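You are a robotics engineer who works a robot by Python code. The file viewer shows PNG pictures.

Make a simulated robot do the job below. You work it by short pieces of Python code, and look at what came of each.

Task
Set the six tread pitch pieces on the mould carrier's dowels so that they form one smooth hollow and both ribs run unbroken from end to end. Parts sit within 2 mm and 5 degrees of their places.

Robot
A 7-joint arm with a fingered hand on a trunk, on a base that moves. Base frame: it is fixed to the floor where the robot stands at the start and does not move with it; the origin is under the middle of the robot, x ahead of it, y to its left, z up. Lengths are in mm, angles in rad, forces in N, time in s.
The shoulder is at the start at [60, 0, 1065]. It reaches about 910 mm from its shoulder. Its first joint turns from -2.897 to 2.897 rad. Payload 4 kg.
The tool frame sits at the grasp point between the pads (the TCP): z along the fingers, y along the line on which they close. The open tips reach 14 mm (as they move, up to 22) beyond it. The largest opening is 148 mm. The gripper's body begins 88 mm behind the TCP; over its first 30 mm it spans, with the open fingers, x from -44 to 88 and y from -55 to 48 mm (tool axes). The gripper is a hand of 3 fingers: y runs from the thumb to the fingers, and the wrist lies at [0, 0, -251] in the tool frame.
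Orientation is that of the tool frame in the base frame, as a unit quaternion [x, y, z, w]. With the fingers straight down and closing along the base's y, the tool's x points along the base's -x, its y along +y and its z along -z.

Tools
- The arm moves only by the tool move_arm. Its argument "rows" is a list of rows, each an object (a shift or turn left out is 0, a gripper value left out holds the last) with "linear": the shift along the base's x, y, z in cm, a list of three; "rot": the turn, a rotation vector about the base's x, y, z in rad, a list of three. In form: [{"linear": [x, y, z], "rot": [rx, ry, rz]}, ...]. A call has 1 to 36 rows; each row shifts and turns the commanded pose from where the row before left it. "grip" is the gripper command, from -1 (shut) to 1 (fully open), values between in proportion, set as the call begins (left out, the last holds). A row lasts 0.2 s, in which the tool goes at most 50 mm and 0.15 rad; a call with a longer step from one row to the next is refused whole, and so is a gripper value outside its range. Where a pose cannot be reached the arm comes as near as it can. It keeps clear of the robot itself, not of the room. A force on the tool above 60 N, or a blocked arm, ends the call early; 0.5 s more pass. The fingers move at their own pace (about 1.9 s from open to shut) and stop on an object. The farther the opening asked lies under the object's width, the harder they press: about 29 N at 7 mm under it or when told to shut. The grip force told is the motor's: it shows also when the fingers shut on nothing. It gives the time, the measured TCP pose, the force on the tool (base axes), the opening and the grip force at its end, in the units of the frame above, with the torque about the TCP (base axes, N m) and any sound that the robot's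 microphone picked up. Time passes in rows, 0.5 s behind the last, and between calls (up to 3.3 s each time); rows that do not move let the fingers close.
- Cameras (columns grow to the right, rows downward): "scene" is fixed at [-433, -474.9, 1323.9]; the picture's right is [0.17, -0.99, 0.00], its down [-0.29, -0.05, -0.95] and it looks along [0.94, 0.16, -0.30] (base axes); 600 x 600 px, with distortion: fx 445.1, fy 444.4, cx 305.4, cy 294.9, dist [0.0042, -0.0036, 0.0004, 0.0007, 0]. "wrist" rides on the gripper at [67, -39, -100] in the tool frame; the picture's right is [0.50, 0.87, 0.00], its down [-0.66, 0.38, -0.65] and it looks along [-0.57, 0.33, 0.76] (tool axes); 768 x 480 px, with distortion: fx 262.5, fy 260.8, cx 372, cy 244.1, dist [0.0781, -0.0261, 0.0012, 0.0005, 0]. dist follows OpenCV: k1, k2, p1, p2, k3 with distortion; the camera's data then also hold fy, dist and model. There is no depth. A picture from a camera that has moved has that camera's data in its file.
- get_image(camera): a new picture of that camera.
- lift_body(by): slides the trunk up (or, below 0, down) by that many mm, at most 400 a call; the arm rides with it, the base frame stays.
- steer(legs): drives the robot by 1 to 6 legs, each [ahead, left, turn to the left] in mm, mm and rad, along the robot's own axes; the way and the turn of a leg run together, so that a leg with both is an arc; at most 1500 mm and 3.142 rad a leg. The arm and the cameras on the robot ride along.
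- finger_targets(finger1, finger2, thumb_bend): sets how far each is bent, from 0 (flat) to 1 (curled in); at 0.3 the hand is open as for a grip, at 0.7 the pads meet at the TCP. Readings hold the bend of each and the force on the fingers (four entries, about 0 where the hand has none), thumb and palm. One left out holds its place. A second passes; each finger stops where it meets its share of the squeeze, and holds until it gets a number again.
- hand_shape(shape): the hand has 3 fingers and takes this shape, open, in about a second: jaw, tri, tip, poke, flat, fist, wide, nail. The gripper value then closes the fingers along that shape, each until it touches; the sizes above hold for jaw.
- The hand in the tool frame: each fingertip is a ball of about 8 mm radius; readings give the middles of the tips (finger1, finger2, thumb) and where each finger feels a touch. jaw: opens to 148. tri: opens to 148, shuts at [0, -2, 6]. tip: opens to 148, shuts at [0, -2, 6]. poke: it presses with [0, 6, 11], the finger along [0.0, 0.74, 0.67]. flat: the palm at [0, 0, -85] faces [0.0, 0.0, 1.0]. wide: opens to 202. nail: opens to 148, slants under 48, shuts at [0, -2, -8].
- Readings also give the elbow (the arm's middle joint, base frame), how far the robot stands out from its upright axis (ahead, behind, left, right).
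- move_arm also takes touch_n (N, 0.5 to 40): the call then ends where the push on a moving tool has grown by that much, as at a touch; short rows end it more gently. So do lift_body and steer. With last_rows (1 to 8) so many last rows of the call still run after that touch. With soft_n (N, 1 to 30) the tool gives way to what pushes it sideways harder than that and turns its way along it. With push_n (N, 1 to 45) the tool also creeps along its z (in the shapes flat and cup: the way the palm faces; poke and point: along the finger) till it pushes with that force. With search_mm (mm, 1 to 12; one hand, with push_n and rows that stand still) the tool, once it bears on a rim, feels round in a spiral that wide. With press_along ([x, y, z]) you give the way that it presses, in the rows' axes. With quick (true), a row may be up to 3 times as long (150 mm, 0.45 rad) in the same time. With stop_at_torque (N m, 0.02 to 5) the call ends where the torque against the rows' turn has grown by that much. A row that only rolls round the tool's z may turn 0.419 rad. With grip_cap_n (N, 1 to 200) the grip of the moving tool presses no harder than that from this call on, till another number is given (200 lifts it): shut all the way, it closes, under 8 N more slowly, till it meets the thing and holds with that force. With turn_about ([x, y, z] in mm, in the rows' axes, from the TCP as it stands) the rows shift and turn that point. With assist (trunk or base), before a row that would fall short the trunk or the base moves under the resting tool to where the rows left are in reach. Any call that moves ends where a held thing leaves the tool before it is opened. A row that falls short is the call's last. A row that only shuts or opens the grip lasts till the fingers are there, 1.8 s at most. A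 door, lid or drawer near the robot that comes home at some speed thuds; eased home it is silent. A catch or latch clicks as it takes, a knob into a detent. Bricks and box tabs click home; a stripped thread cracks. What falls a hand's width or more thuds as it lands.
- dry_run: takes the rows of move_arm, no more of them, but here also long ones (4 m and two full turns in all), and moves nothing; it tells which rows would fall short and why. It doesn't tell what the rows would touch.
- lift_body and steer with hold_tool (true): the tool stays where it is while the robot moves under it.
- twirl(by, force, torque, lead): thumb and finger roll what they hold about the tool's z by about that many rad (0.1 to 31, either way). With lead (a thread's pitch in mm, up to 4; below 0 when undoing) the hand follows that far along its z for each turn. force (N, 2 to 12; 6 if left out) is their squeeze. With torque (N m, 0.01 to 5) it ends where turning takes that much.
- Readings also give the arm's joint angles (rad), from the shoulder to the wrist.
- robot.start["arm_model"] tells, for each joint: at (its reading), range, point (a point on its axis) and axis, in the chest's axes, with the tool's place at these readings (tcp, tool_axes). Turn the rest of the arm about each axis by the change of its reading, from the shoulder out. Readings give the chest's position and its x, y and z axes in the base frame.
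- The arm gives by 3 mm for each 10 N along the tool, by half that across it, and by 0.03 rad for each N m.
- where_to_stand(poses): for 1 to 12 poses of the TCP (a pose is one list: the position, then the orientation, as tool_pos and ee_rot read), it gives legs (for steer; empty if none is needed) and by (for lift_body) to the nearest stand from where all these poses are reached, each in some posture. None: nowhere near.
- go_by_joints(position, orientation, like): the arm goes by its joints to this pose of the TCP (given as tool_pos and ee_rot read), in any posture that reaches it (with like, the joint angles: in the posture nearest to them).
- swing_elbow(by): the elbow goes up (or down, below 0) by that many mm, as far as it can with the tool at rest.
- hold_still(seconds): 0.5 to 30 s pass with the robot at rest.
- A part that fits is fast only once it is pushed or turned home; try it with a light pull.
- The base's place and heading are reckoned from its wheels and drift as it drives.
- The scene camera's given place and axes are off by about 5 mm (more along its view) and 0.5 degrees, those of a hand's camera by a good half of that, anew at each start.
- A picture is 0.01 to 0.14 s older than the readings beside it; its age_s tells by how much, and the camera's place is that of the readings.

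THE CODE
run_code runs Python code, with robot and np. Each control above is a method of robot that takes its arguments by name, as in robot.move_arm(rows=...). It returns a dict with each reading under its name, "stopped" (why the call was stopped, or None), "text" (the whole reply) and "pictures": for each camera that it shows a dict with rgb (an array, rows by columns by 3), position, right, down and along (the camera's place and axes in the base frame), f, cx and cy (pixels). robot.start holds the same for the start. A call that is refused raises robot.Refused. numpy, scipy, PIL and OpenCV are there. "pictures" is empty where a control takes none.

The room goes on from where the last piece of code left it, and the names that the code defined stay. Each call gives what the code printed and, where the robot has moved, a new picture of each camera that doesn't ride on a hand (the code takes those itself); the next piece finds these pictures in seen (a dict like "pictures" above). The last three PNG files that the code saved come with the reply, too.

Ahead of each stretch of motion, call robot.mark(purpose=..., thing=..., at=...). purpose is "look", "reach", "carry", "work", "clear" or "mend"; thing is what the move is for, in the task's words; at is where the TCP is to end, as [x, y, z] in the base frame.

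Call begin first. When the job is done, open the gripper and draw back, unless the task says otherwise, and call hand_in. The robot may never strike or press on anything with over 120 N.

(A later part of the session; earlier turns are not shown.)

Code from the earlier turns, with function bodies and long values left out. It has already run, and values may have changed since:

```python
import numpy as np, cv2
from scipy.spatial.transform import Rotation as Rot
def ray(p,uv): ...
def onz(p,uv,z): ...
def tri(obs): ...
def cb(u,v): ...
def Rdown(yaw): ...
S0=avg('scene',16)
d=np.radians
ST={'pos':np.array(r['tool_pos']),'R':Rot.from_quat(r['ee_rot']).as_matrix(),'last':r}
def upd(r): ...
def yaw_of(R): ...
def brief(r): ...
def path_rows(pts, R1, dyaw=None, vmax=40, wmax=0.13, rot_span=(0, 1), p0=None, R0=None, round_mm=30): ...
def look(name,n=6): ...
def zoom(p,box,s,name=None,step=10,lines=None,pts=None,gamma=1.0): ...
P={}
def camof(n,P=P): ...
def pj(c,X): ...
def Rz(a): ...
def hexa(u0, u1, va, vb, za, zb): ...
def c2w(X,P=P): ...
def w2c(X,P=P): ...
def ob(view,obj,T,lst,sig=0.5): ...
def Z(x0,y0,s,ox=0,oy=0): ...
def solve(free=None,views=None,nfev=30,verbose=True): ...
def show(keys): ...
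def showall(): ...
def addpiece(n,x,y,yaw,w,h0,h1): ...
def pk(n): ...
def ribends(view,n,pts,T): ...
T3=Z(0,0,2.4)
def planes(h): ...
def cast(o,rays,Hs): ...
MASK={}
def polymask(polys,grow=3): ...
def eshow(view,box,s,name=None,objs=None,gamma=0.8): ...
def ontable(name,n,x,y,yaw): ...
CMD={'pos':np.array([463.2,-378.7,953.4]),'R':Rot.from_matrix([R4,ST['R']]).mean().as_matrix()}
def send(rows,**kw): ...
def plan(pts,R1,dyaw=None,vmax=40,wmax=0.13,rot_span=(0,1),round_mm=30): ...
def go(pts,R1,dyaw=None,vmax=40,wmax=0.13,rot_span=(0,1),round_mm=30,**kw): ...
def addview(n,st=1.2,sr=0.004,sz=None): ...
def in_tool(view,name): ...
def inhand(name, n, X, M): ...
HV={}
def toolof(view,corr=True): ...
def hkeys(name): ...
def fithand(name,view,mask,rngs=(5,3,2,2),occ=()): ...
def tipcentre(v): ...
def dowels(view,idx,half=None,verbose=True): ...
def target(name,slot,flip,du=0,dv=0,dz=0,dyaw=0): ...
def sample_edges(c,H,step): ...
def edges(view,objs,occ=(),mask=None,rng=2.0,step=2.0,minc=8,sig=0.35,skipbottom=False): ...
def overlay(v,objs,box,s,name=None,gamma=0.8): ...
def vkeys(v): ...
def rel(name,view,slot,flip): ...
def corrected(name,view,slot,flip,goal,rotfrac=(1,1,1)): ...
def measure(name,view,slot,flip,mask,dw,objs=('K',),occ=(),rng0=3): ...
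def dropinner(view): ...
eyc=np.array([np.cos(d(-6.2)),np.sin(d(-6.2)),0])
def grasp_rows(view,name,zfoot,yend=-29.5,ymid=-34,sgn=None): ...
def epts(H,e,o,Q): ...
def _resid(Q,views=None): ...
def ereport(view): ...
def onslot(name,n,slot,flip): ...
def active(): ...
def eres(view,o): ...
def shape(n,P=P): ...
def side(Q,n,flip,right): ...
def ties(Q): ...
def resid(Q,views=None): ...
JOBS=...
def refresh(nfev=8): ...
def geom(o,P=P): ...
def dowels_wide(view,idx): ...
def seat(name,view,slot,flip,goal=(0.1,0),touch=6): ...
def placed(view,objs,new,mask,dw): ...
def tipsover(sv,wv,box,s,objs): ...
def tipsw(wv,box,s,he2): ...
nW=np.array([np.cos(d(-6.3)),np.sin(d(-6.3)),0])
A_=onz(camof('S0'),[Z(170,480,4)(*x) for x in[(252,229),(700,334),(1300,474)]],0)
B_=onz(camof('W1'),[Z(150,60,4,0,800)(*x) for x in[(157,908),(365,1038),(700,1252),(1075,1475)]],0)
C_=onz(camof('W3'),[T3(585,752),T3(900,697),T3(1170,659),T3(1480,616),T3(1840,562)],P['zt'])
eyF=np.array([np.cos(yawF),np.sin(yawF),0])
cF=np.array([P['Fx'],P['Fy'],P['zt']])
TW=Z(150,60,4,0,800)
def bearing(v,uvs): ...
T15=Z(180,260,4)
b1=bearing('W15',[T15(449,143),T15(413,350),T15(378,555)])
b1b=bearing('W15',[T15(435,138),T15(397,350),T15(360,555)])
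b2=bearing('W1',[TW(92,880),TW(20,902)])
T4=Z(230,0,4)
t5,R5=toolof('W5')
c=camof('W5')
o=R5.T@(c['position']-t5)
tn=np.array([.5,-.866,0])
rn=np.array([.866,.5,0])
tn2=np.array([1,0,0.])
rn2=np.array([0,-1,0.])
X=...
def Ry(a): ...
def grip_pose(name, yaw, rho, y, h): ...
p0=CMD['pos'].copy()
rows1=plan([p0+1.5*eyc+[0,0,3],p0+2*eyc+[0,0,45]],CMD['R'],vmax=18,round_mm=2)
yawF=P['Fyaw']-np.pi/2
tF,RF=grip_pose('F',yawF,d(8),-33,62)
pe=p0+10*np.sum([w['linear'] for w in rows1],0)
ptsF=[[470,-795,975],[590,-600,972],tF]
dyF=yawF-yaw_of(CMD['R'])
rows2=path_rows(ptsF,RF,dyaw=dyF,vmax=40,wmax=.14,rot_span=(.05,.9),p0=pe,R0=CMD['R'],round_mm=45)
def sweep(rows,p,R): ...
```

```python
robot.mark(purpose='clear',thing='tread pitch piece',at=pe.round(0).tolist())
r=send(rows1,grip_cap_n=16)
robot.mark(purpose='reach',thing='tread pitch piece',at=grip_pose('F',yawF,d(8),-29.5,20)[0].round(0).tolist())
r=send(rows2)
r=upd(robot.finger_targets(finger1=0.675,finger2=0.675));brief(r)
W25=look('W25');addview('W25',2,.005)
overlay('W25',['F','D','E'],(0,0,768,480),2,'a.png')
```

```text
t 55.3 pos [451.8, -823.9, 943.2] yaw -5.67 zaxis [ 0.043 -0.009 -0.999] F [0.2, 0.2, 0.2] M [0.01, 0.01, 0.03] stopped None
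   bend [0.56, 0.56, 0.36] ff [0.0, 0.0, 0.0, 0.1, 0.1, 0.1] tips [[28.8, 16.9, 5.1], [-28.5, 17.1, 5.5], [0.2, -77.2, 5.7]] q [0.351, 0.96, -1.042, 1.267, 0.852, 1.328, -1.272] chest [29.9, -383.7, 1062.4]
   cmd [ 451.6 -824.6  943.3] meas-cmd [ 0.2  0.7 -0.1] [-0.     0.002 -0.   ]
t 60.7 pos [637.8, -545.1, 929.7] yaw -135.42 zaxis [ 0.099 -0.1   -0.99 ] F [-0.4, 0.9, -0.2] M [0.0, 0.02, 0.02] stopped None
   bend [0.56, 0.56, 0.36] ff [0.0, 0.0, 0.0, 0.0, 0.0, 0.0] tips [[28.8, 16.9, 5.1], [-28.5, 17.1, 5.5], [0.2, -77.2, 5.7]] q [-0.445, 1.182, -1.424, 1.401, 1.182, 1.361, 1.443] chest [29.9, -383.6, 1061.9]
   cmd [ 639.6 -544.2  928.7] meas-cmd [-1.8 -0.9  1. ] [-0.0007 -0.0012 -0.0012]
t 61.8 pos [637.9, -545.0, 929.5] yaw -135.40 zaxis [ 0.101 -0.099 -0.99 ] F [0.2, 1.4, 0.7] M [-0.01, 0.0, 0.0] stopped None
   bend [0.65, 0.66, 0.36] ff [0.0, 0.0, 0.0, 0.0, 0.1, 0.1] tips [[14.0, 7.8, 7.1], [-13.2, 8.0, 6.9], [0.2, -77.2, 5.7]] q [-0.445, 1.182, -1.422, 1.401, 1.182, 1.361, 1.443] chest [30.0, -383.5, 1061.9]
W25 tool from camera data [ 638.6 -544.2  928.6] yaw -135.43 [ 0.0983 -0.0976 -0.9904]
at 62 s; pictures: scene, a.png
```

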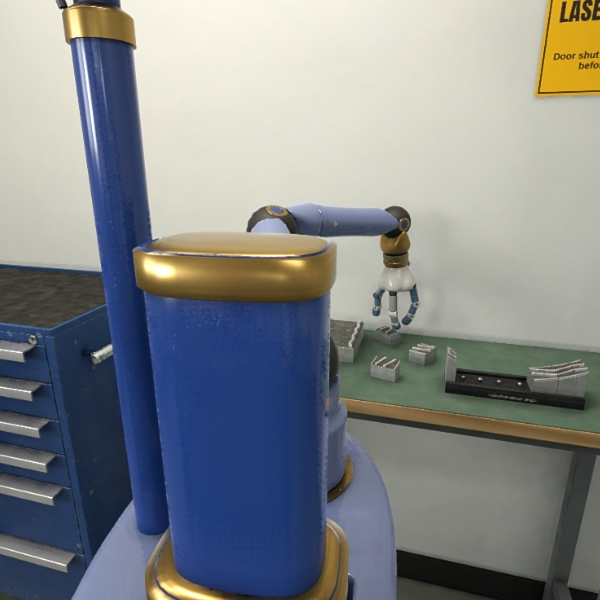

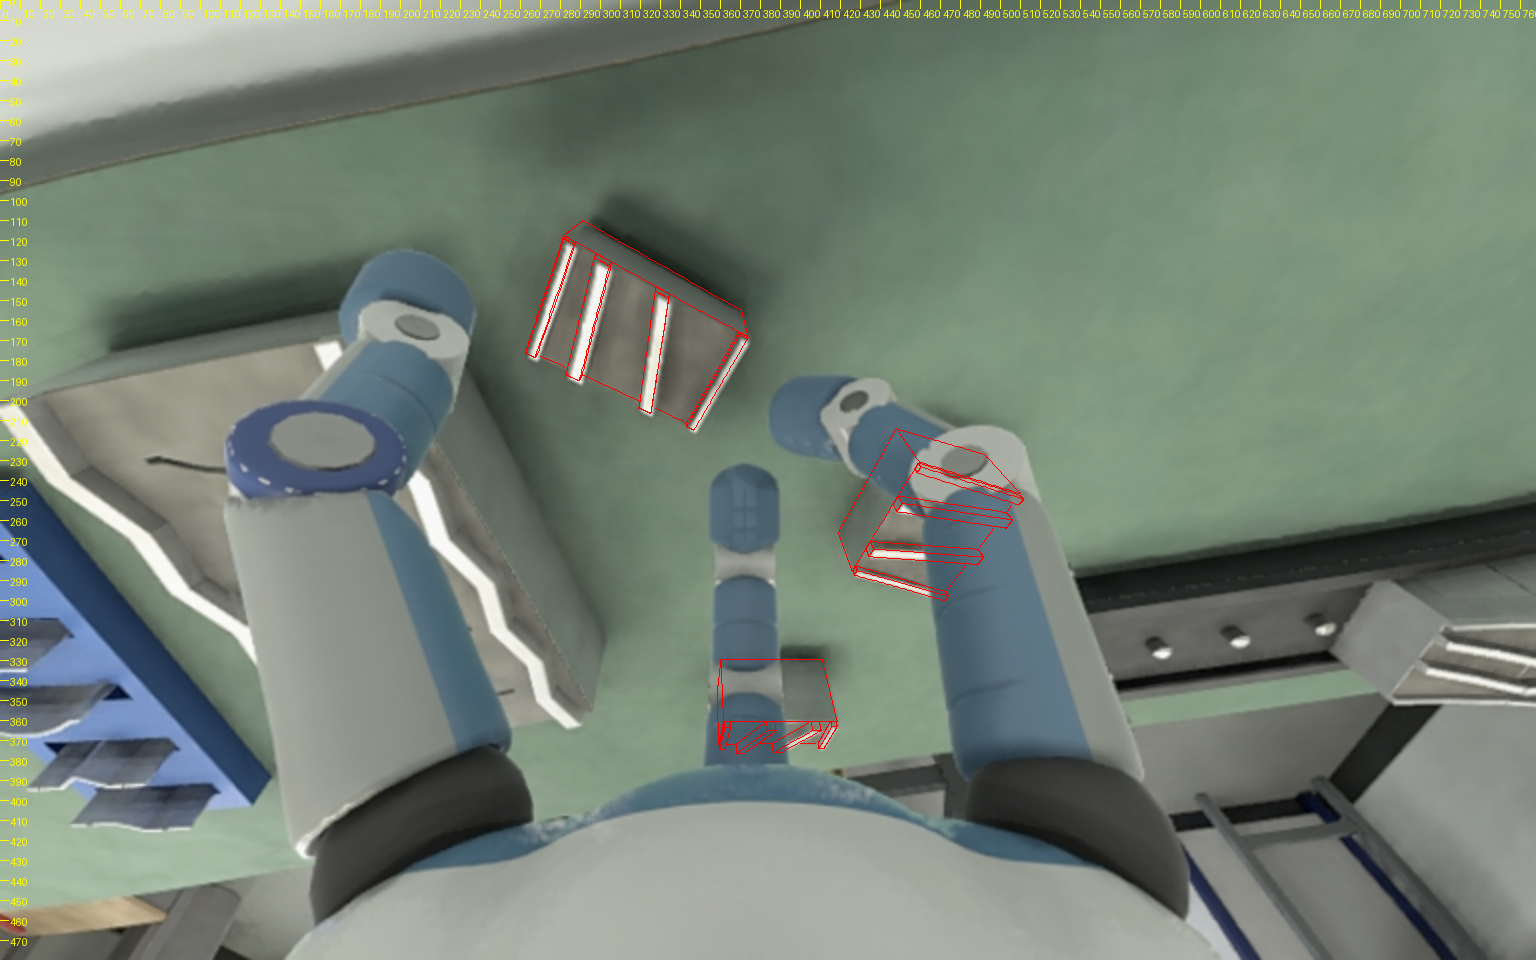

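```python
MASK['pre4']=MASK['pre2']|MASK['pre3']
for rg in(2.5,2):
    edges('W25',['F','D','E'],mask=MASK['pre4'],rng=rg);solve(free=vkeys('W25')+['Fx','Fy','Fyaw'],views=['W25','W3','W4'],verbose=False)
JOBS['W25']=(['F','D','E'],'pre4',[]);refresh(5);ereport('W25');show(pk('F'));show(vkeys('W25'))
def grasp_rows(view,name,h,rho=0,yend=-30,ymid=-34.5):
    t,R=toolof(view);y0=yaw_of(R);yw=P[name+'yaw']+np.pi/2;yw=y0+(yw-y0+np.pi/2)%np.pi-np.pi/2
    off=CMD['pos']-t;top=max(P[name[0]+'h0'],P[name[0]+'h1'])
    G=[grip_pose(name,yw,rho,y,hh) for y,hh in((ymid,top+18),(ymid,h+7),(yend,h))]
    return plan([g[0]+off for g in G],G[0][1]@R.T@CMD['R'],vmax=10,rot_span=(0,.3),round_mm=4)
r=send(grasp_rows('W25','F',20,d(8)),touch_n=4)
W26=look('W26');addview('W26',2,.005)
for rg in(4,2,2):
    edges('W26',['F'],mask=MASK['pre4'],rng=rg);solve(free=vkeys('W26'),views=['W26'],verbose=False)
ereport('W26');X,M=in_tool('W26','F');print(X.round(1),M.round(4))
t,R=toolof('W26');print('tips on piece',[((t+R@x-[P['Fx'],P['Fy'],P['zt']])@Rz(P['Fyaw'])).round(1) for x in W26['tips']])
overlay('W26',['F'],(150,80,500,320),4,'a.png')
```

```text
rms 0.45 n 6492
   W25 F n 213 median |r| 0.16 share>1px 0.00
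   W25 D n 43 median |r| 0.23 share>1px 0.00
   W25 E n 57 median |r| 0.13 share>1px 0.05
Fx=663.30(0.66)  Fy=-521.54(0.54)  Fyaw=-45.47(0.17)  Fw=35.45(0.08)  Fh0=25.99(0.17)  Fh1=28.28(0.17)  Fa0=-9.96(0.12)  Fa1=-0.09(0.10)  Fb0=12.90(0.13)  Fb1=16.87(0.11)
W25_t0=1.01(1.02)  W25_t1=-0.02(0.80)  W25_t2=0.34(0.53)  W25_r0=0.08(0.17)  W25_r1=0.11(0.12)  W25_r2=-0.03(0.09)
t 63.8 pos [641.6, -541.2, 887.1] yaw -135.42 zaxis [ 0.099 -0.1   -0.99 ] F [-0.8, -0.2, 0.0] M [0.0, 0.01, -0.01] stopped None
   bend [0.67, 0.67, 0.36] ff [0.1, 0.1, 0.1, 0.0, 0.0, 0.1] tips [[12.2, 6.7, 6.4], [-12.3, 6.3, 6.1], [0.2, -77.2, 5.7]] q [-0.445, 1.243, -1.379, 1.426, 1.237, 1.299, 1.429] chest [30.1, -383.5, 1062.3]
   cmd [ 641.6 -542.1  886.4] meas-cmd [0.  0.9 0.7] [ 0.0024  0.     -0.0012]
W26 tool from camera data [ 641.6 -541.5  886.2] yaw -135.39 [ 0.0983 -0.0983 -0.9903]
   W26 F n 221 median |r| 0.20 share>1px 0.01
[ -3.4 -29.   25.6] [[ 0.9916  0.0023  0.1295]
 [ 0.0019 -1.      0.003 ]
 [ 0.1295 -0.0027 -0.9916]]
tips on piece [array([ 13.1, -35.6,  21.2]), array([-11.3, -35.2,  18.3]), array([ 0.9, 48.3, 20.1])]
at 64 s; pictures: scene, a.png
```

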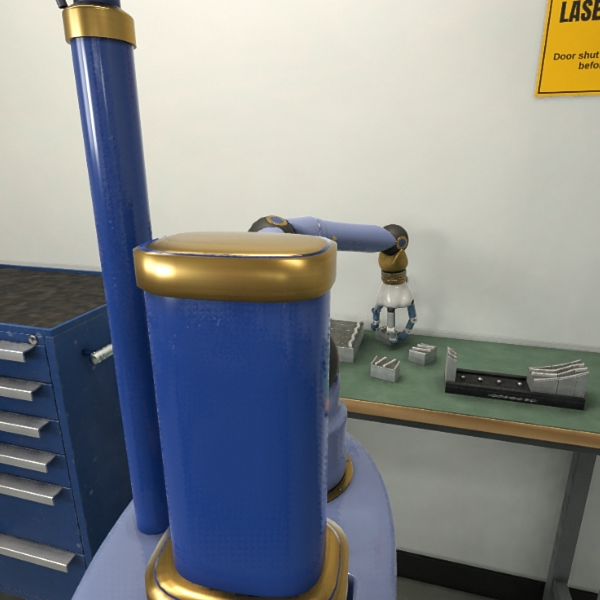

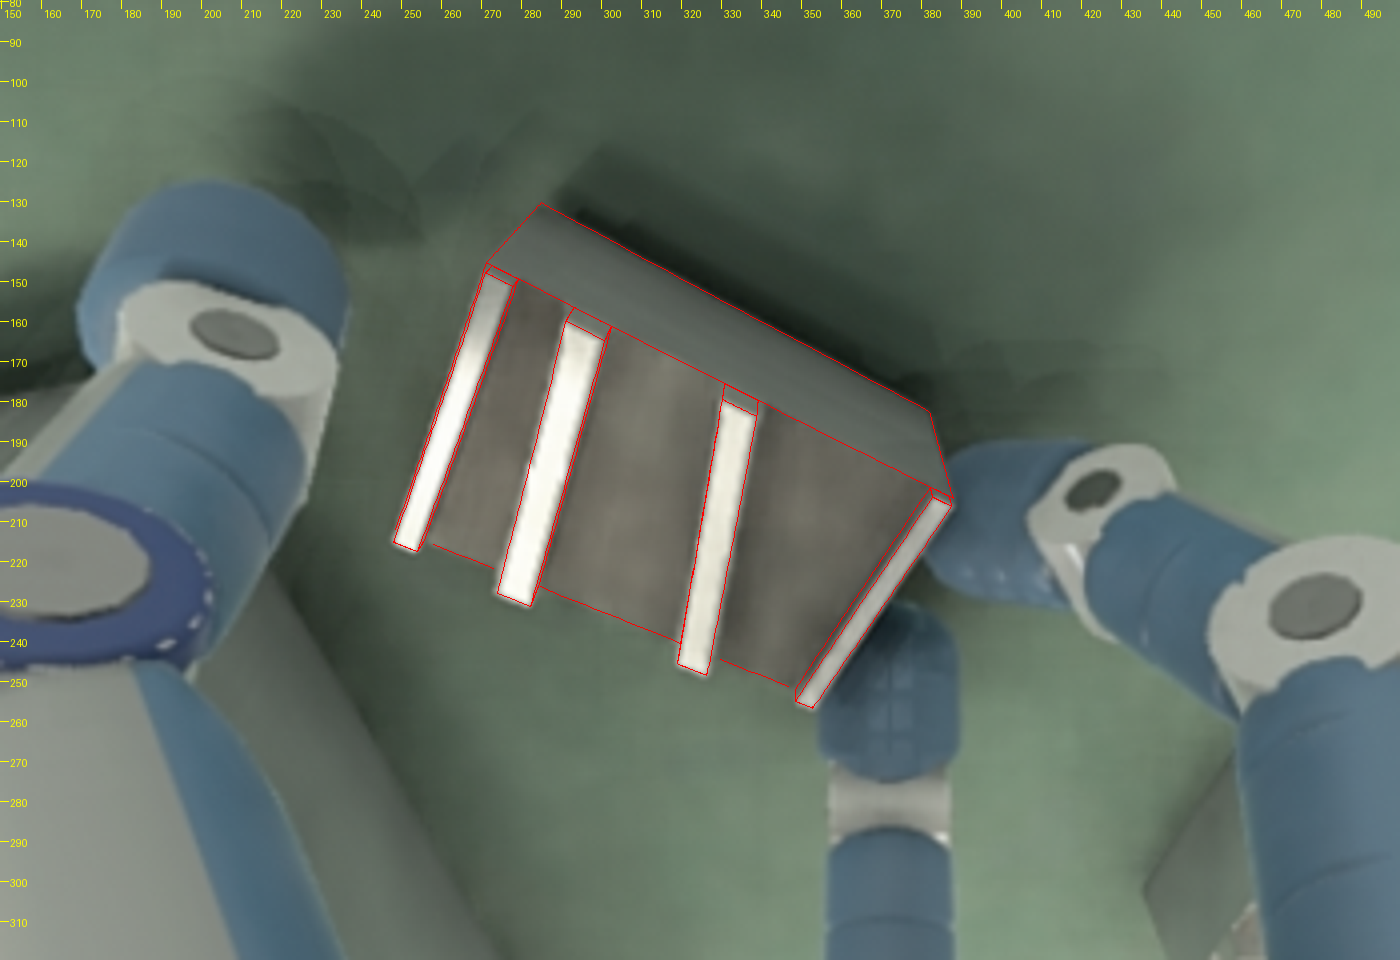

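```python
r=upd(robot.finger_targets(thumb_bend=0.47));brief(r);print(r.get('touch'))
MF=M.copy()
robot.mark(purpose='carry',thing='tread pitch piece',at=[410,-780,902])
r=send([{'linear':[x,0,z]} for x,z in((0,0.1),(-0.1,0.6),(-0.3,1.0),(-0.4,0.9))])
W27=look('W27');addview('W27',2,.005)
inhand('HF','F',[X[0],tipcentre(W27)-0.5,X[2]-1],Rot.from_rotvec([0.04,0,0]).as_matrix()@MF);fithand('HF','W27',MASK['held3'])
overlay('W27',['HF'],(180,100,480,320),5,'a.png')
```

```text
t 65.1 pos [641.5, -541.1, 887.3] yaw -135.42 zaxis [ 0.099 -0.1   -0.99 ] F [0.8, -0.4, -0.5] M [-0.07, 0.0, 0.04] stopped None
   bend [0.66, 0.66, 0.45] ff [5.2, 5.2, 0.0, 0.1, 10.9, 0.1] tips [[11.8, 8.7, 7.1], [-12.6, 9.1, 6.0], [-0.3, -57.9, 7.2]] q [-0.445, 1.243, -1.379, 1.426, 1.237, 1.299, 1.429] chest [30.0, -383.5, 1062.3]
[[12.1, 3.0, 6.2], [-12.2, 2.7, 5.8], [-0.3, -53.4, 6.3]]
t 66.3 pos [634.0, -542.5, 913.5] yaw -135.41 zaxis [ 0.101 -0.101 -0.99 ] F [0.1, 0.1, -1.9] M [-0.02, 0.02, 0.01] stopped None
   bend [0.66, 0.66, 0.44] ff [7.4, 6.9, 0.1, 0.0, 14.3, 0.1] tips [[11.8, 8.7, 7.1], [-12.6, 9.1, 6.0], [1.0, -56.9, 5.9]] q [-0.468, 1.216, -1.428, 1.45, 1.223, 1.34, 1.415] chest [31.1, -382.8, 1065.1]
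   cmd [ 633.6 -542.1  912.4] meas-cmd [ 0.4 -0.4  1.1] [ 0.0017 -0.0018 -0.0011]
   >> touch: [[12.5, 2.6, 6.2], [-11.9, 2.4, 5.3], [-0.3, -53.8, 6.2]]
W27 tool from camera data [ 632.7 -542.3  912.4] yaw -135.37 [ 0.0997 -0.0989 -0.9901]
   W27 HF n 301 median |r| 0.14 share>1px 0.01
HFp0=-3.24(0.08)  HFp1=-25.19(0.12)  HFp2=24.26(0.14)  HF_r0=0.05(0.21)  HF_r1=-0.38(0.13)  HF_r2=0.03(0.11)
[[ 0.9907  0.003   0.1361]
 [-0.0029 -0.999   0.0435]
 [ 0.1361 -0.0435 -0.9897]]
at 66 s; pictures: scene, a.png
```

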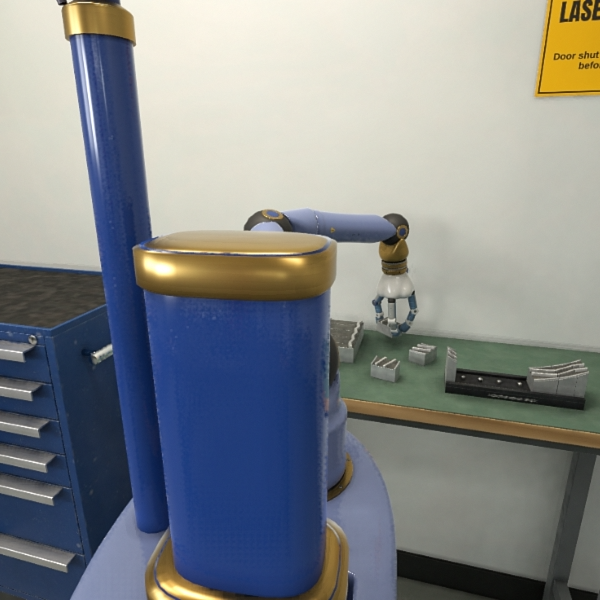

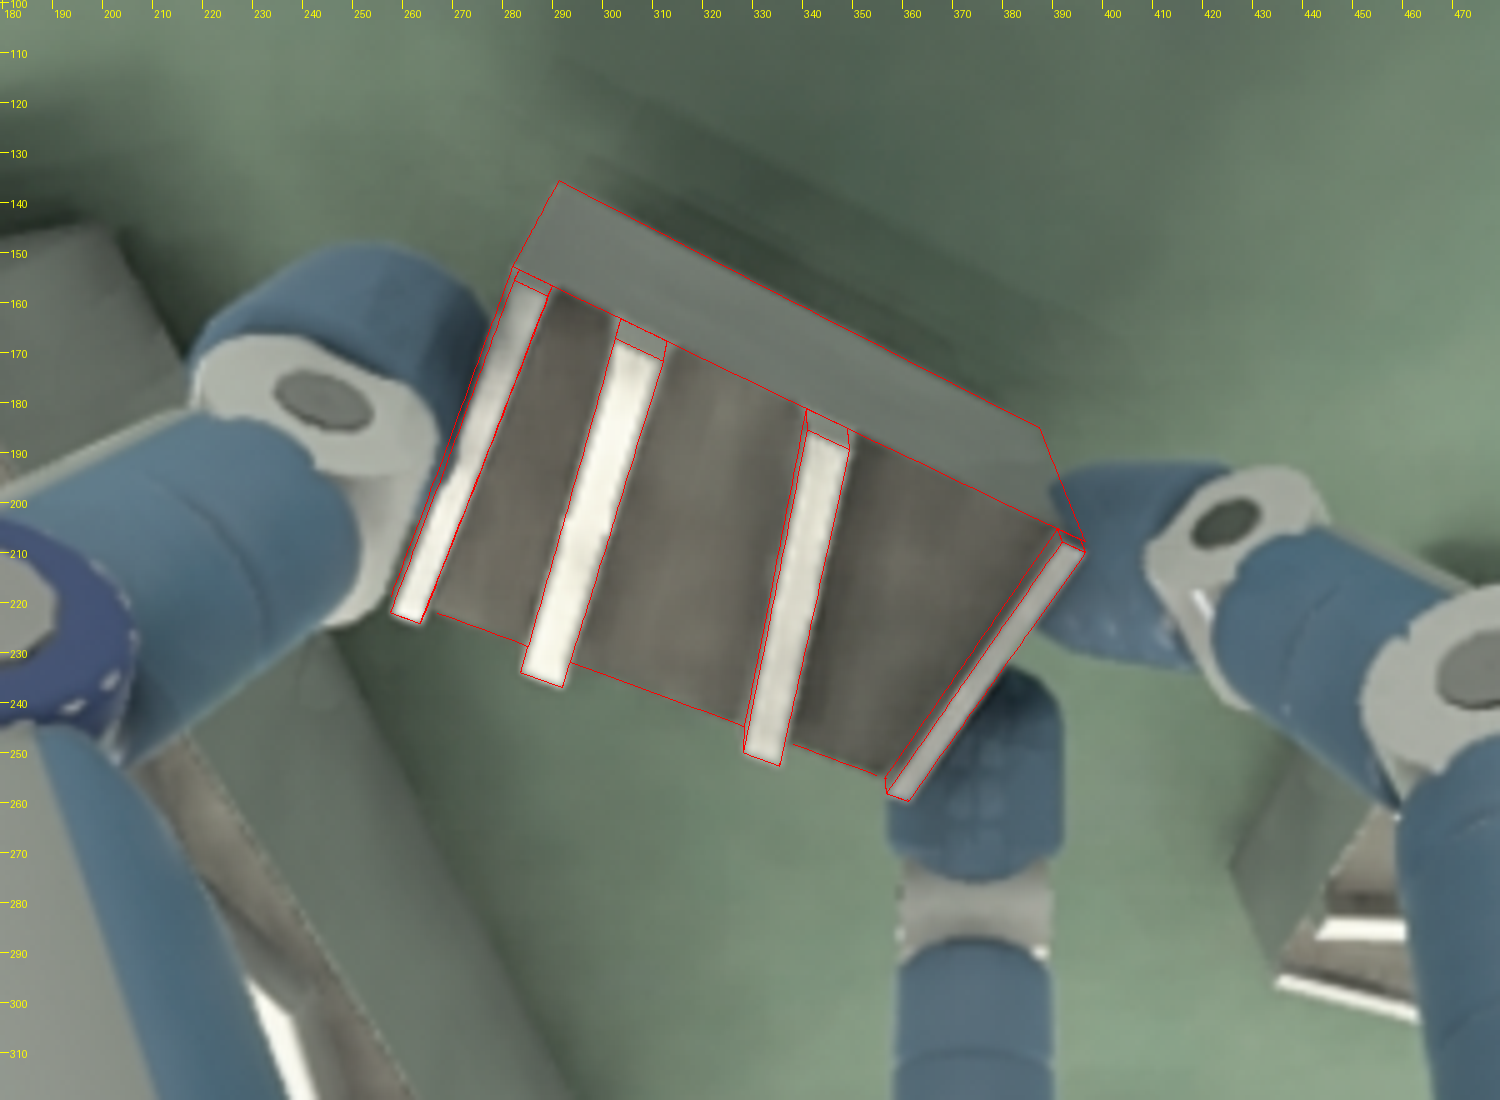

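```python
tH,RH=target('HF',4,False,du=-4,dv=0,dz=16);dy=(yaw_of(RH)-yaw_of(CMD['R'])+np.pi)%(2*np.pi)-np.pi;print(tH,np.degrees(dy))
rows=plan([[590,-600,972],[tH[0]+25,tH[1]+22,970],tH],RH,dyaw=dy,vmax=36,wmax=.13,rot_span=(.1,.8),round_mm=45)
dr=robot.dry_run(rows=rows)['text'];print(len(rows),dr);assert 'every row' in dr
r=send(rows)
W28=look('W28');addview('W28',2,.005);HV['HF']='W28'
overlay('W28',['K','LE','RE','SC','SA','HF','DW'],(150,0,600,400),4,'a.png')
```

```text
[ 407.7653288  -773.98234172  918.4912886 ] -50.8751987392072
13 every row is in reach
fingertips at the last pose, as now bent (base frame): [[397.0, -786.0, 915.0], [399.0, -762.0, 912.0], [464.0, -781.0, 911.0]]
t 69.4 pos [406.4, -773.7, 919.2] yaw 173.59 zaxis [-0.054 -0.128 -0.99 ] F [0.0, 0.8, -2.3] M [0.01, 0.05, 0.02] stopped None
   bend [0.66, 0.66, 0.44] ff [7.5, 6.8, 0.0, 0.0, 14.2, 0.1] tips [[11.8, 8.7, 7.1], [-12.6, 9.1, 6.0], [1.0, -56.9, 5.9]] q [-0.021, 1.203, -1.518, 1.677, 1.161, 1.349, 1.623] chest [30.4, -384.0, 1063.7]
   cmd [ 407.8 -774.   918.5] meas-cmd [-1.4  0.3  0.7] [ 0.0021 -0.0045 -0.0033]
   >> touch: [[12.0, 2.7, 6.1], [-11.7, 4.1, 5.8], [0.5, -53.1, 5.4]]
W28 tool from camera data [ 405.4 -772.6  918.7] yaw 173.67 [-0.0542 -0.1307 -0.9899]
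at 69 s; pictures: scene, a.png
```

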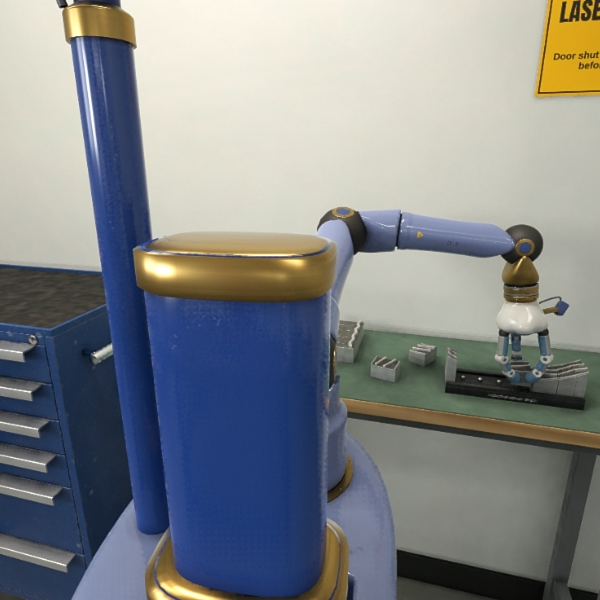

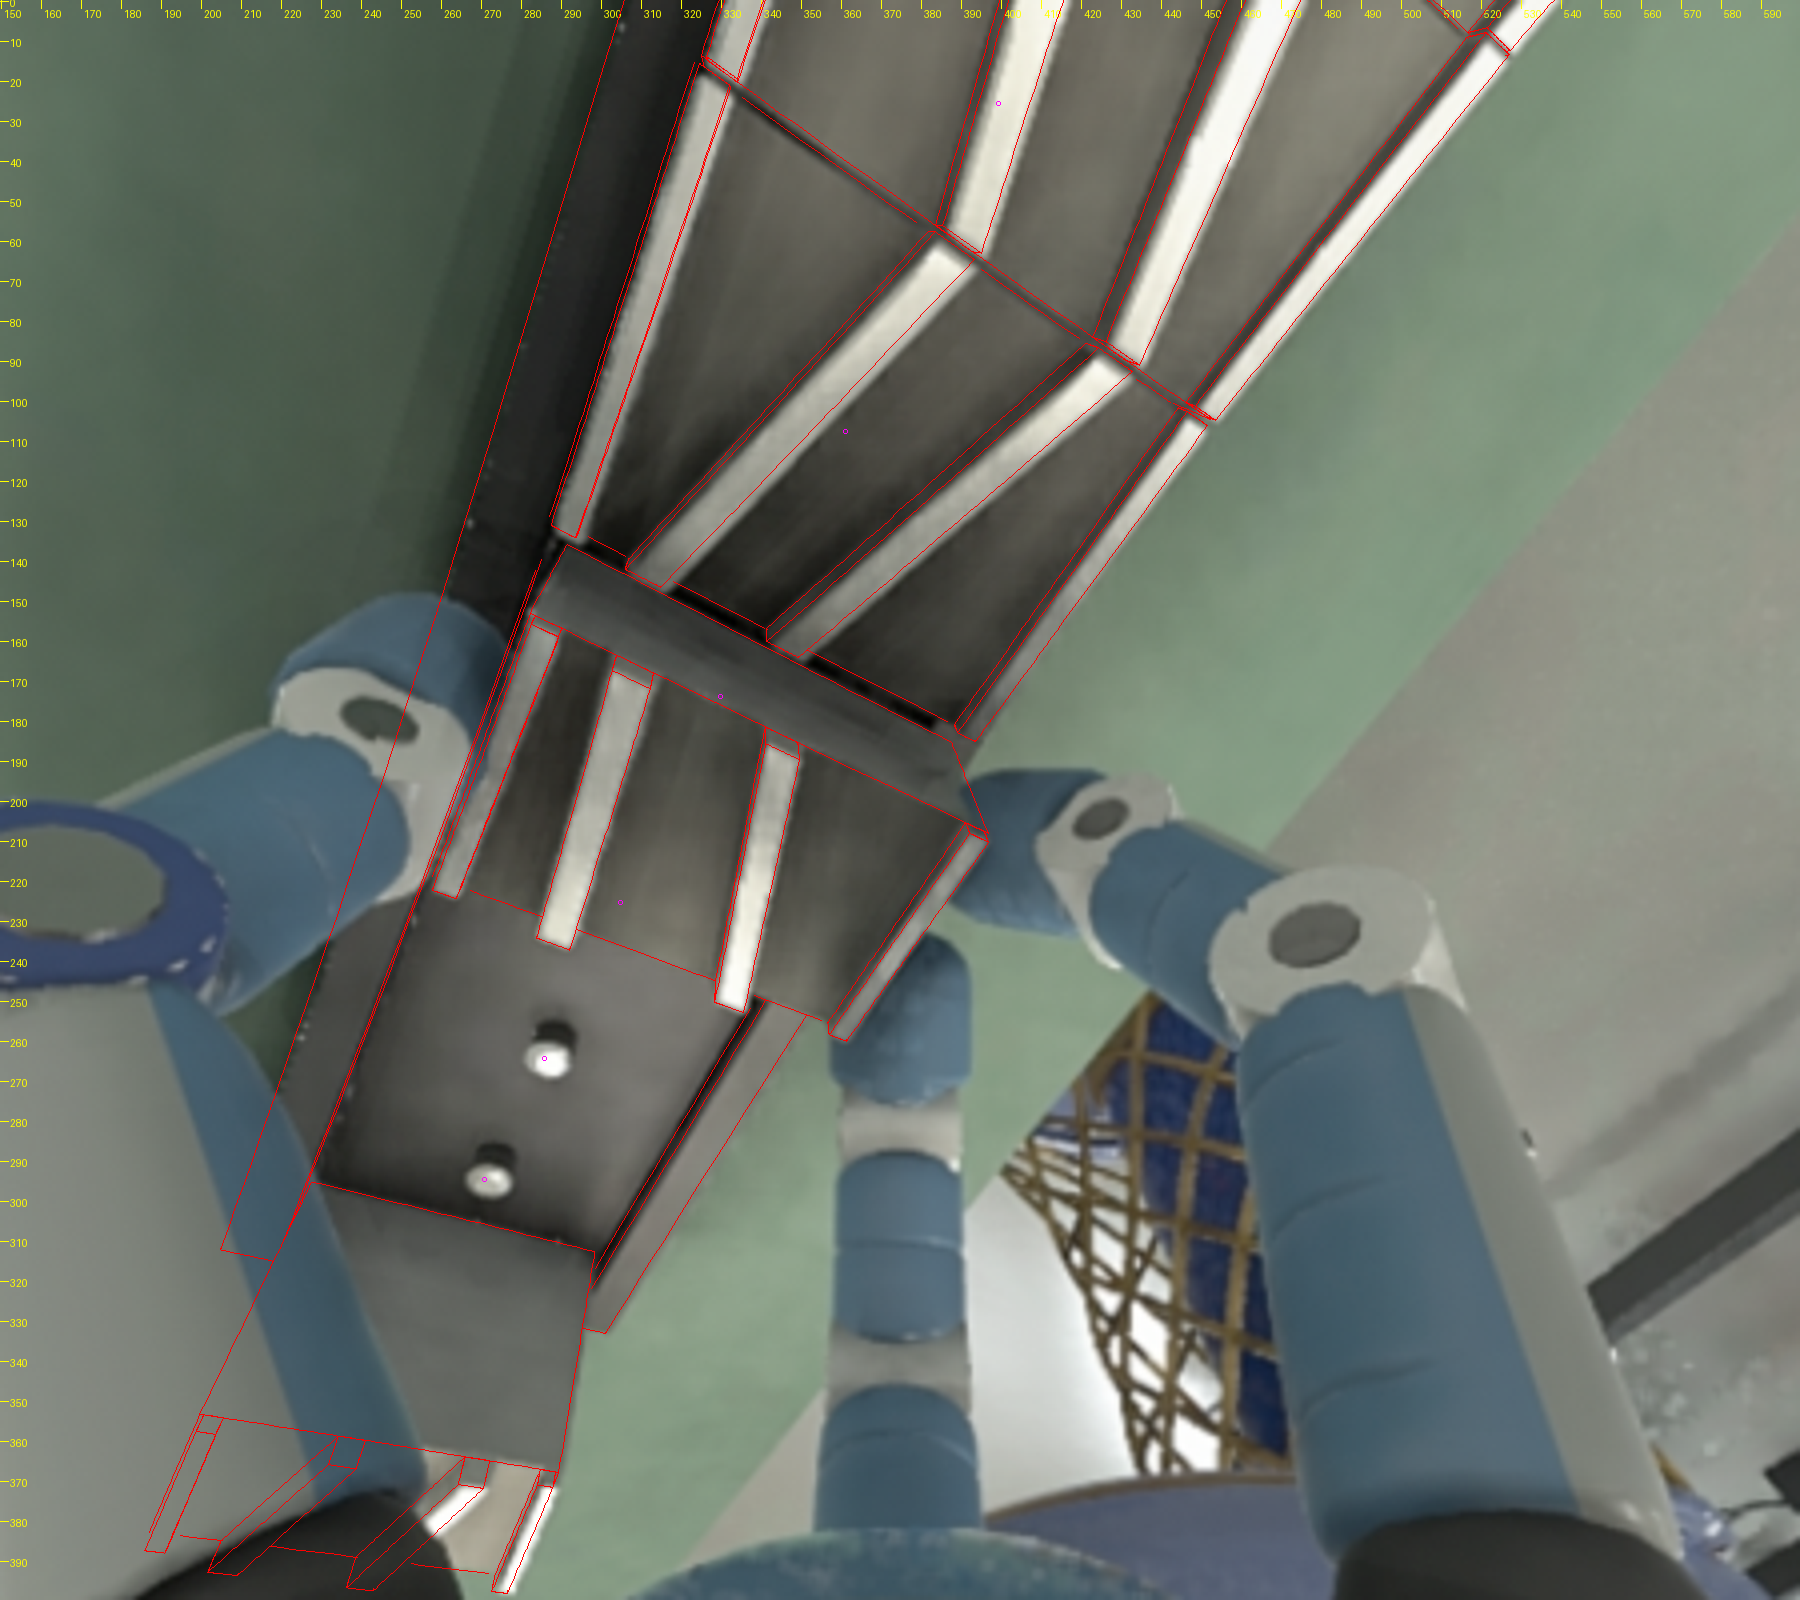

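```python
MASK['heldF']=MASK['held3']|polymask([[(388,195),(420,190),(420,235),(386,228)],[(355,260),(378,232),(394,245),(394,385),(352,385)]],1)
X,rv=measure('HF','W28',4,False,MASK['heldF'],[],objs=('K','LE','SC','SA'))
t2,R2=corrected('HF','W28',4,False,(-0.1,-0.1,9.0),(0.7,0.7,1))
r=go([t2],R2,vmax=4,touch_n=4)
W29=look('W29');addview('W29',2,.005);HV['HF']='W29'
X,rv=measure('HF','W29',4,False,MASK['heldF'],[],objs=('K','LE','SC','SA'))
overlay('W29',['K','LE','RE','SC','SA','HF','DW'],(200,0,550,400),3,'a.png')
```

```text
W28 HF n 248 median |r| 0.16 share>1px 0.03
HFp0=-2.92(0.09)  HFp1=-25.33(0.13)  HFp2=24.03(0.15)  HF_r0=0.24(0.22)  HF_r1=-0.22(0.13)  HF_r2=0.11(0.12)
[[ 0.9911  0.0044  0.1332]
 [-0.0019 -0.9989  0.0471]
 [ 0.1333 -0.0469 -0.99  ]]
   W28 K n 53 median |r| 0.17 share>1px 0.08
   W28 LE n 85 median |r| 0.20 share>1px 0.02
   W28 SC n 295 median |r| 0.23 share>1px 0.03
   W28 SA n 319 median |r| 0.20 share>1px 0.02
W28_t0=1.12(0.15)  W28_t1=-0.27(0.09)  W28_t2=0.57(0.11)  W28_r0=-0.07(0.04)  W28_r1=0.21(0.07)  W28_r2=-0.12(0.02)
piece foot vs its place (u,v,z) [-4.52 -1.5  17.08] turn about u,v,z (deg) [ 0.21 -0.23 -0.27]
piece foot vs its place (u,v,z) [-4.52 -1.5  17.08] turn about u,v,z (deg) [ 0.21 -0.23 -0.27]
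t 70.4 pos [407.1, -779.2, 911.5] yaw 174.07 zaxis [-0.055 -0.13  -0.99 ] F [0.3, 0.2, -0.7] M [0.01, -0.02, 0.0] stopped None
   bend [0.66, 0.66, 0.44] ff [7.4, 6.8, 0.0, 0.0, 14.1, 0.1] tips [[11.8, 8.7, 7.1], [-12.6, 9.1, 6.0], [1.0, -56.9, 5.9]] q [-0.005, 1.223, -1.511, 1.663, 1.182, 1.349, 1.613] chest [30.9, -384.9, 1063.9]
   cmd [ 408.7 -778.7  910.5] meas-cmd [-1.6 -0.5  1. ] [-0.0021 -0.0047  0.0003]
   >> touch: [[12.3, 3.3, 6.0], [-11.9, 2.2, 6.1], [0.1, -53.2, 6.5]]
W29 tool from camera data [ 406.8 -778.   910.9] yaw 174.03 [-0.0549 -0.1292 -0.9901]
   W29 HF n 195 median |r| 0.17 share>1px 0.07
HFp0=-2.90(0.17)  HFp1=-25.41(0.12)  HFp2=23.88(0.15)  HF_r0=0.33(0.21)  HF_r1=-0.56(0.24)  HF_r2=0.09(0.13)
[[ 0.9903  0.0043  0.1391]
 [-0.0024 -0.9988  0.0485]
 [ 0.1391 -0.0484 -0.9891]]
   W29 K n 63 median |r| 0.25 share>1px 0.08
   W29 LE n 65 median |r| 0.32 share>1px 0.02
   W29 SC n 371 median |r| 0.21 share>1px 0.01
   W29 SA n 412 median |r| 0.14 share>1px 0.01
W29_t0=1.34(0.13)  W29_t1=0.11(0.07)  W29_t2=-0.11(0.07)  W29_r0=-0.09(0.03)  W29_r1=0.36(0.07)  W29_r2=-0.05(0.02)
piece foot vs its place (u,v,z) [0.28 0.26 8.8 ] turn about u,v,z (deg) [0.06 0.16 0.17]
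at 70 s; pictures: scene, a.png
```

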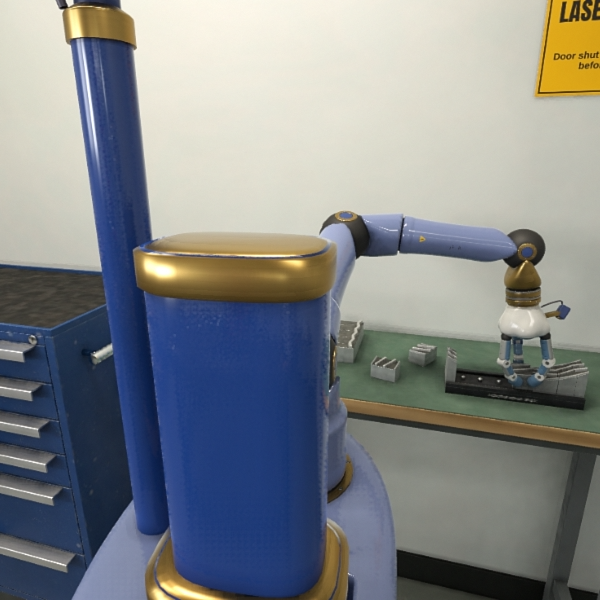

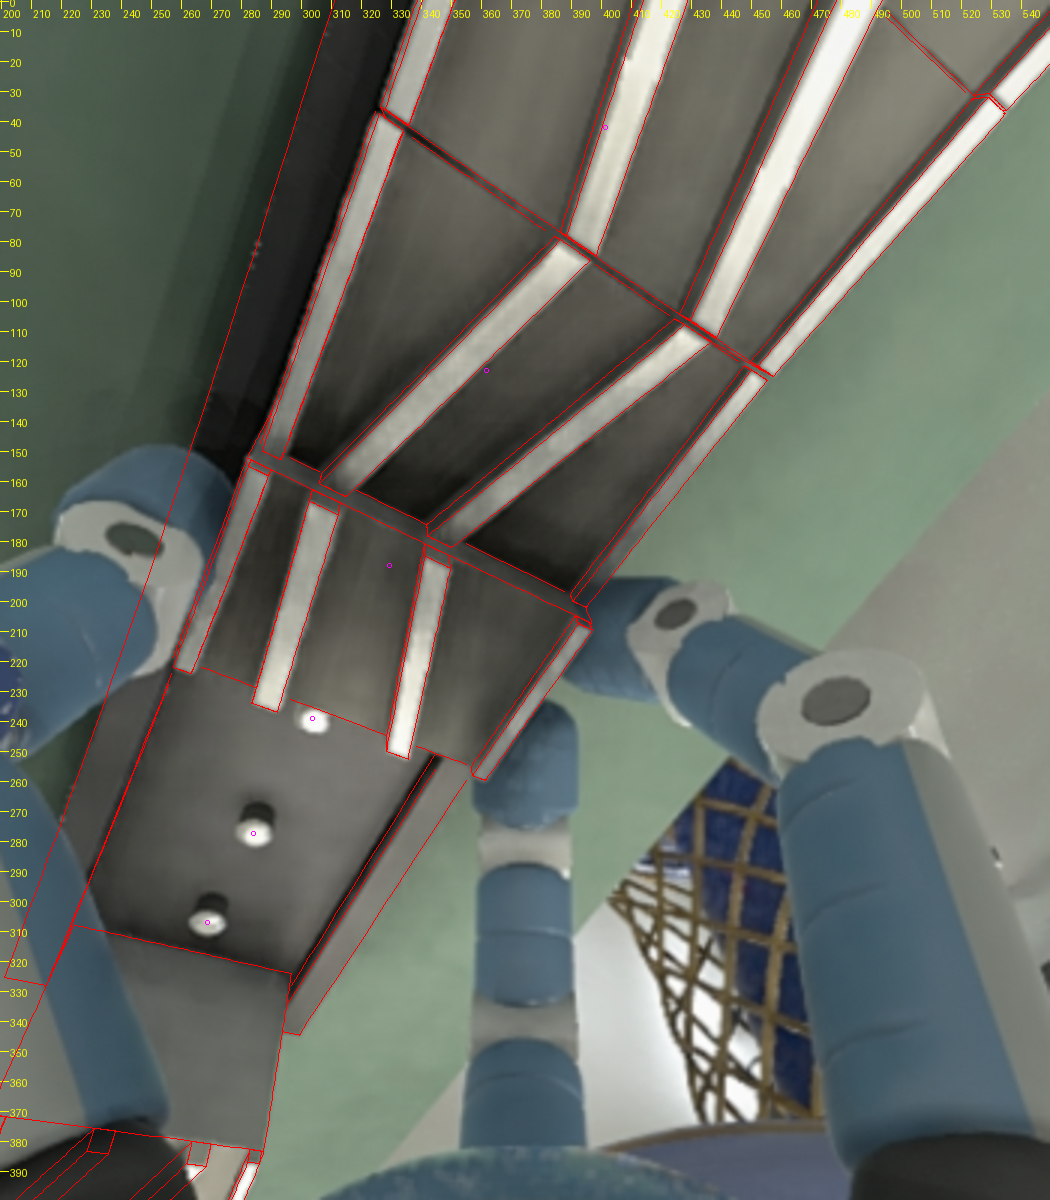

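```python
def seat(name,view,slot,flip,goal=(0.1,-0.1)):
    X,_=rel(name,view,slot,flip)
    t1,R1=corrected(name,view,slot,flip,(goal[0],goal[1],X[2]-0.5),(0,0,1));t2,_=corrected(name,view,slot,flip,(goal[0],goal[1],3),(0,0,1))
    rv=Rot.from_matrix(R1@CMD['R'].T).as_rotvec()
    r=send([{'linear':((t1-CMD['pos'])/10).tolist(),'rot':rv.tolist()}]+[{'linear':((t2-t1)/10*f).tolist()} for f in(.25,.375,.375)],touch_n=6)
    if r['stopped'] or r['force'][2]>2: return False
    send([{'linear':[0,0,-0.19]}]*2,grip_cap_n=8);return True
ok=seat('HF','W29',4,False)
W30=look('W30');addview('W30',2,.005);HV['HF']='W30'
X,rv=measure('HF','W30',4,False,MASK['heldF'],[],objs=('K','LE','SC','SA'))
zoom(W30,(200,0,550,400),3,'a.png',gamma=.8)
```

```text
piece foot vs its place (u,v,z) [0.28 0.26 8.8 ] turn about u,v,z (deg) [0.06 0.16 0.17]
piece foot vs its place (u,v,z) [0.28 0.26 8.8 ] turn about u,v,z (deg) [0.06 0.16 0.17]
piece foot vs its place (u,v,z) [0.28 0.26 8.8 ] turn about u,v,z (deg) [0.06 0.16 0.17]
t 71.5 pos [407.2, -779.1, 907.1] yaw 173.97 zaxis [-0.058 -0.133 -0.989] F [-0.1, 0.4, -0.2] M [-0.03, 0.02, 0.0] stopped None
   bend [0.66, 0.66, 0.44] ff [7.6, 7.2, 0.0, 0.1, 14.1, 0.1] tips [[11.8, 8.7, 7.1], [-12.6, 9.1, 6.0], [1.0, -56.9, 5.9]] q [-0.003, 1.229, -1.503, 1.667, 1.189, 1.339, 1.611] chest [30.9, -384.9, 1063.9]
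   cmd [ 408.4 -778.4  904.7] meas-cmd [-1.2 -0.7  2.4] [-0.0049 -0.0018  0.0016]
   >> touch: [[12.1, 3.6, 6.3], [-11.9, 3.0, 6.2], [0.3, -52.7, 6.3]]
t 72.2 pos [407.0, -778.1, 903.0] yaw 173.91 zaxis [-0.053 -0.131 -0.99 ] F [0.0, -0.7, 1.2] M [-0.01, 0.01, 0.02] stopped None
   bend [0.66, 0.66, 0.44] ff [2.0, 2.1, 0.1, 0.0, 3.9, 0.0] tips [[12.7, 10.3, 7.3], [-12.4, 9.1, 6.0], [0.0, -58.7, 5.5]] q [-0.005, 1.232, -1.497, 1.67, 1.192, 1.332, 1.613] chest [30.7, -384.8, 1064.0]
   cmd [ 408.4 -778.4  900.9] meas-cmd [-1.4  0.3  2.1] [-0.0037 -0.0062  0.0005]
   >> touch: [[11.6, 4.3, 5.7], [-12.2, 3.9, 5.2], [0.0, -52.9, 6.6]]
W30 tool from camera data [ 407.3 -776.5  902.3] yaw 174.08 [-0.0552 -0.1303 -0.9899]
   W30 HF n 191 median |r| 0.13 share>1px 0.05
HFp0=-2.64(0.19)  HFp1=-24.69(0.12)  HFp2=23.89(0.17)  HF_r0=0.03(0.22)  HF_r1=0.15(0.25)  HF_r2=-0.04(0.13)
[[ 0.9919  0.0014  0.127 ]
 [-0.0041 -0.9991  0.043 ]
 [ 0.127  -0.0432 -0.991 ]]
   W30 K n 65 median |r| 0.31 share>1px 0.06
   W30 LE n 59 median |r| 0.52 share>1px 0.02
   W30 SC n 347 median |r| 0.20 share>1px 0.08
   W30 SA n 484 median |r| 0.20 share>1px 0.03
W30_t0=1.55(0.11)  W30_t1=-1.02(0.06)  W30_t2=-0.16(0.06)  W30_r0=0.00(0.03)  W30_r1=0.40(0.06)  W30_r2=-0.18(0.02)
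piece foot vs its place (u,v,z) [-0.13  0.22  0.26] turn about u,v,z (deg) [-0.33 -0.51  0.22]
at 72 s; pictures: scene, a.png
```

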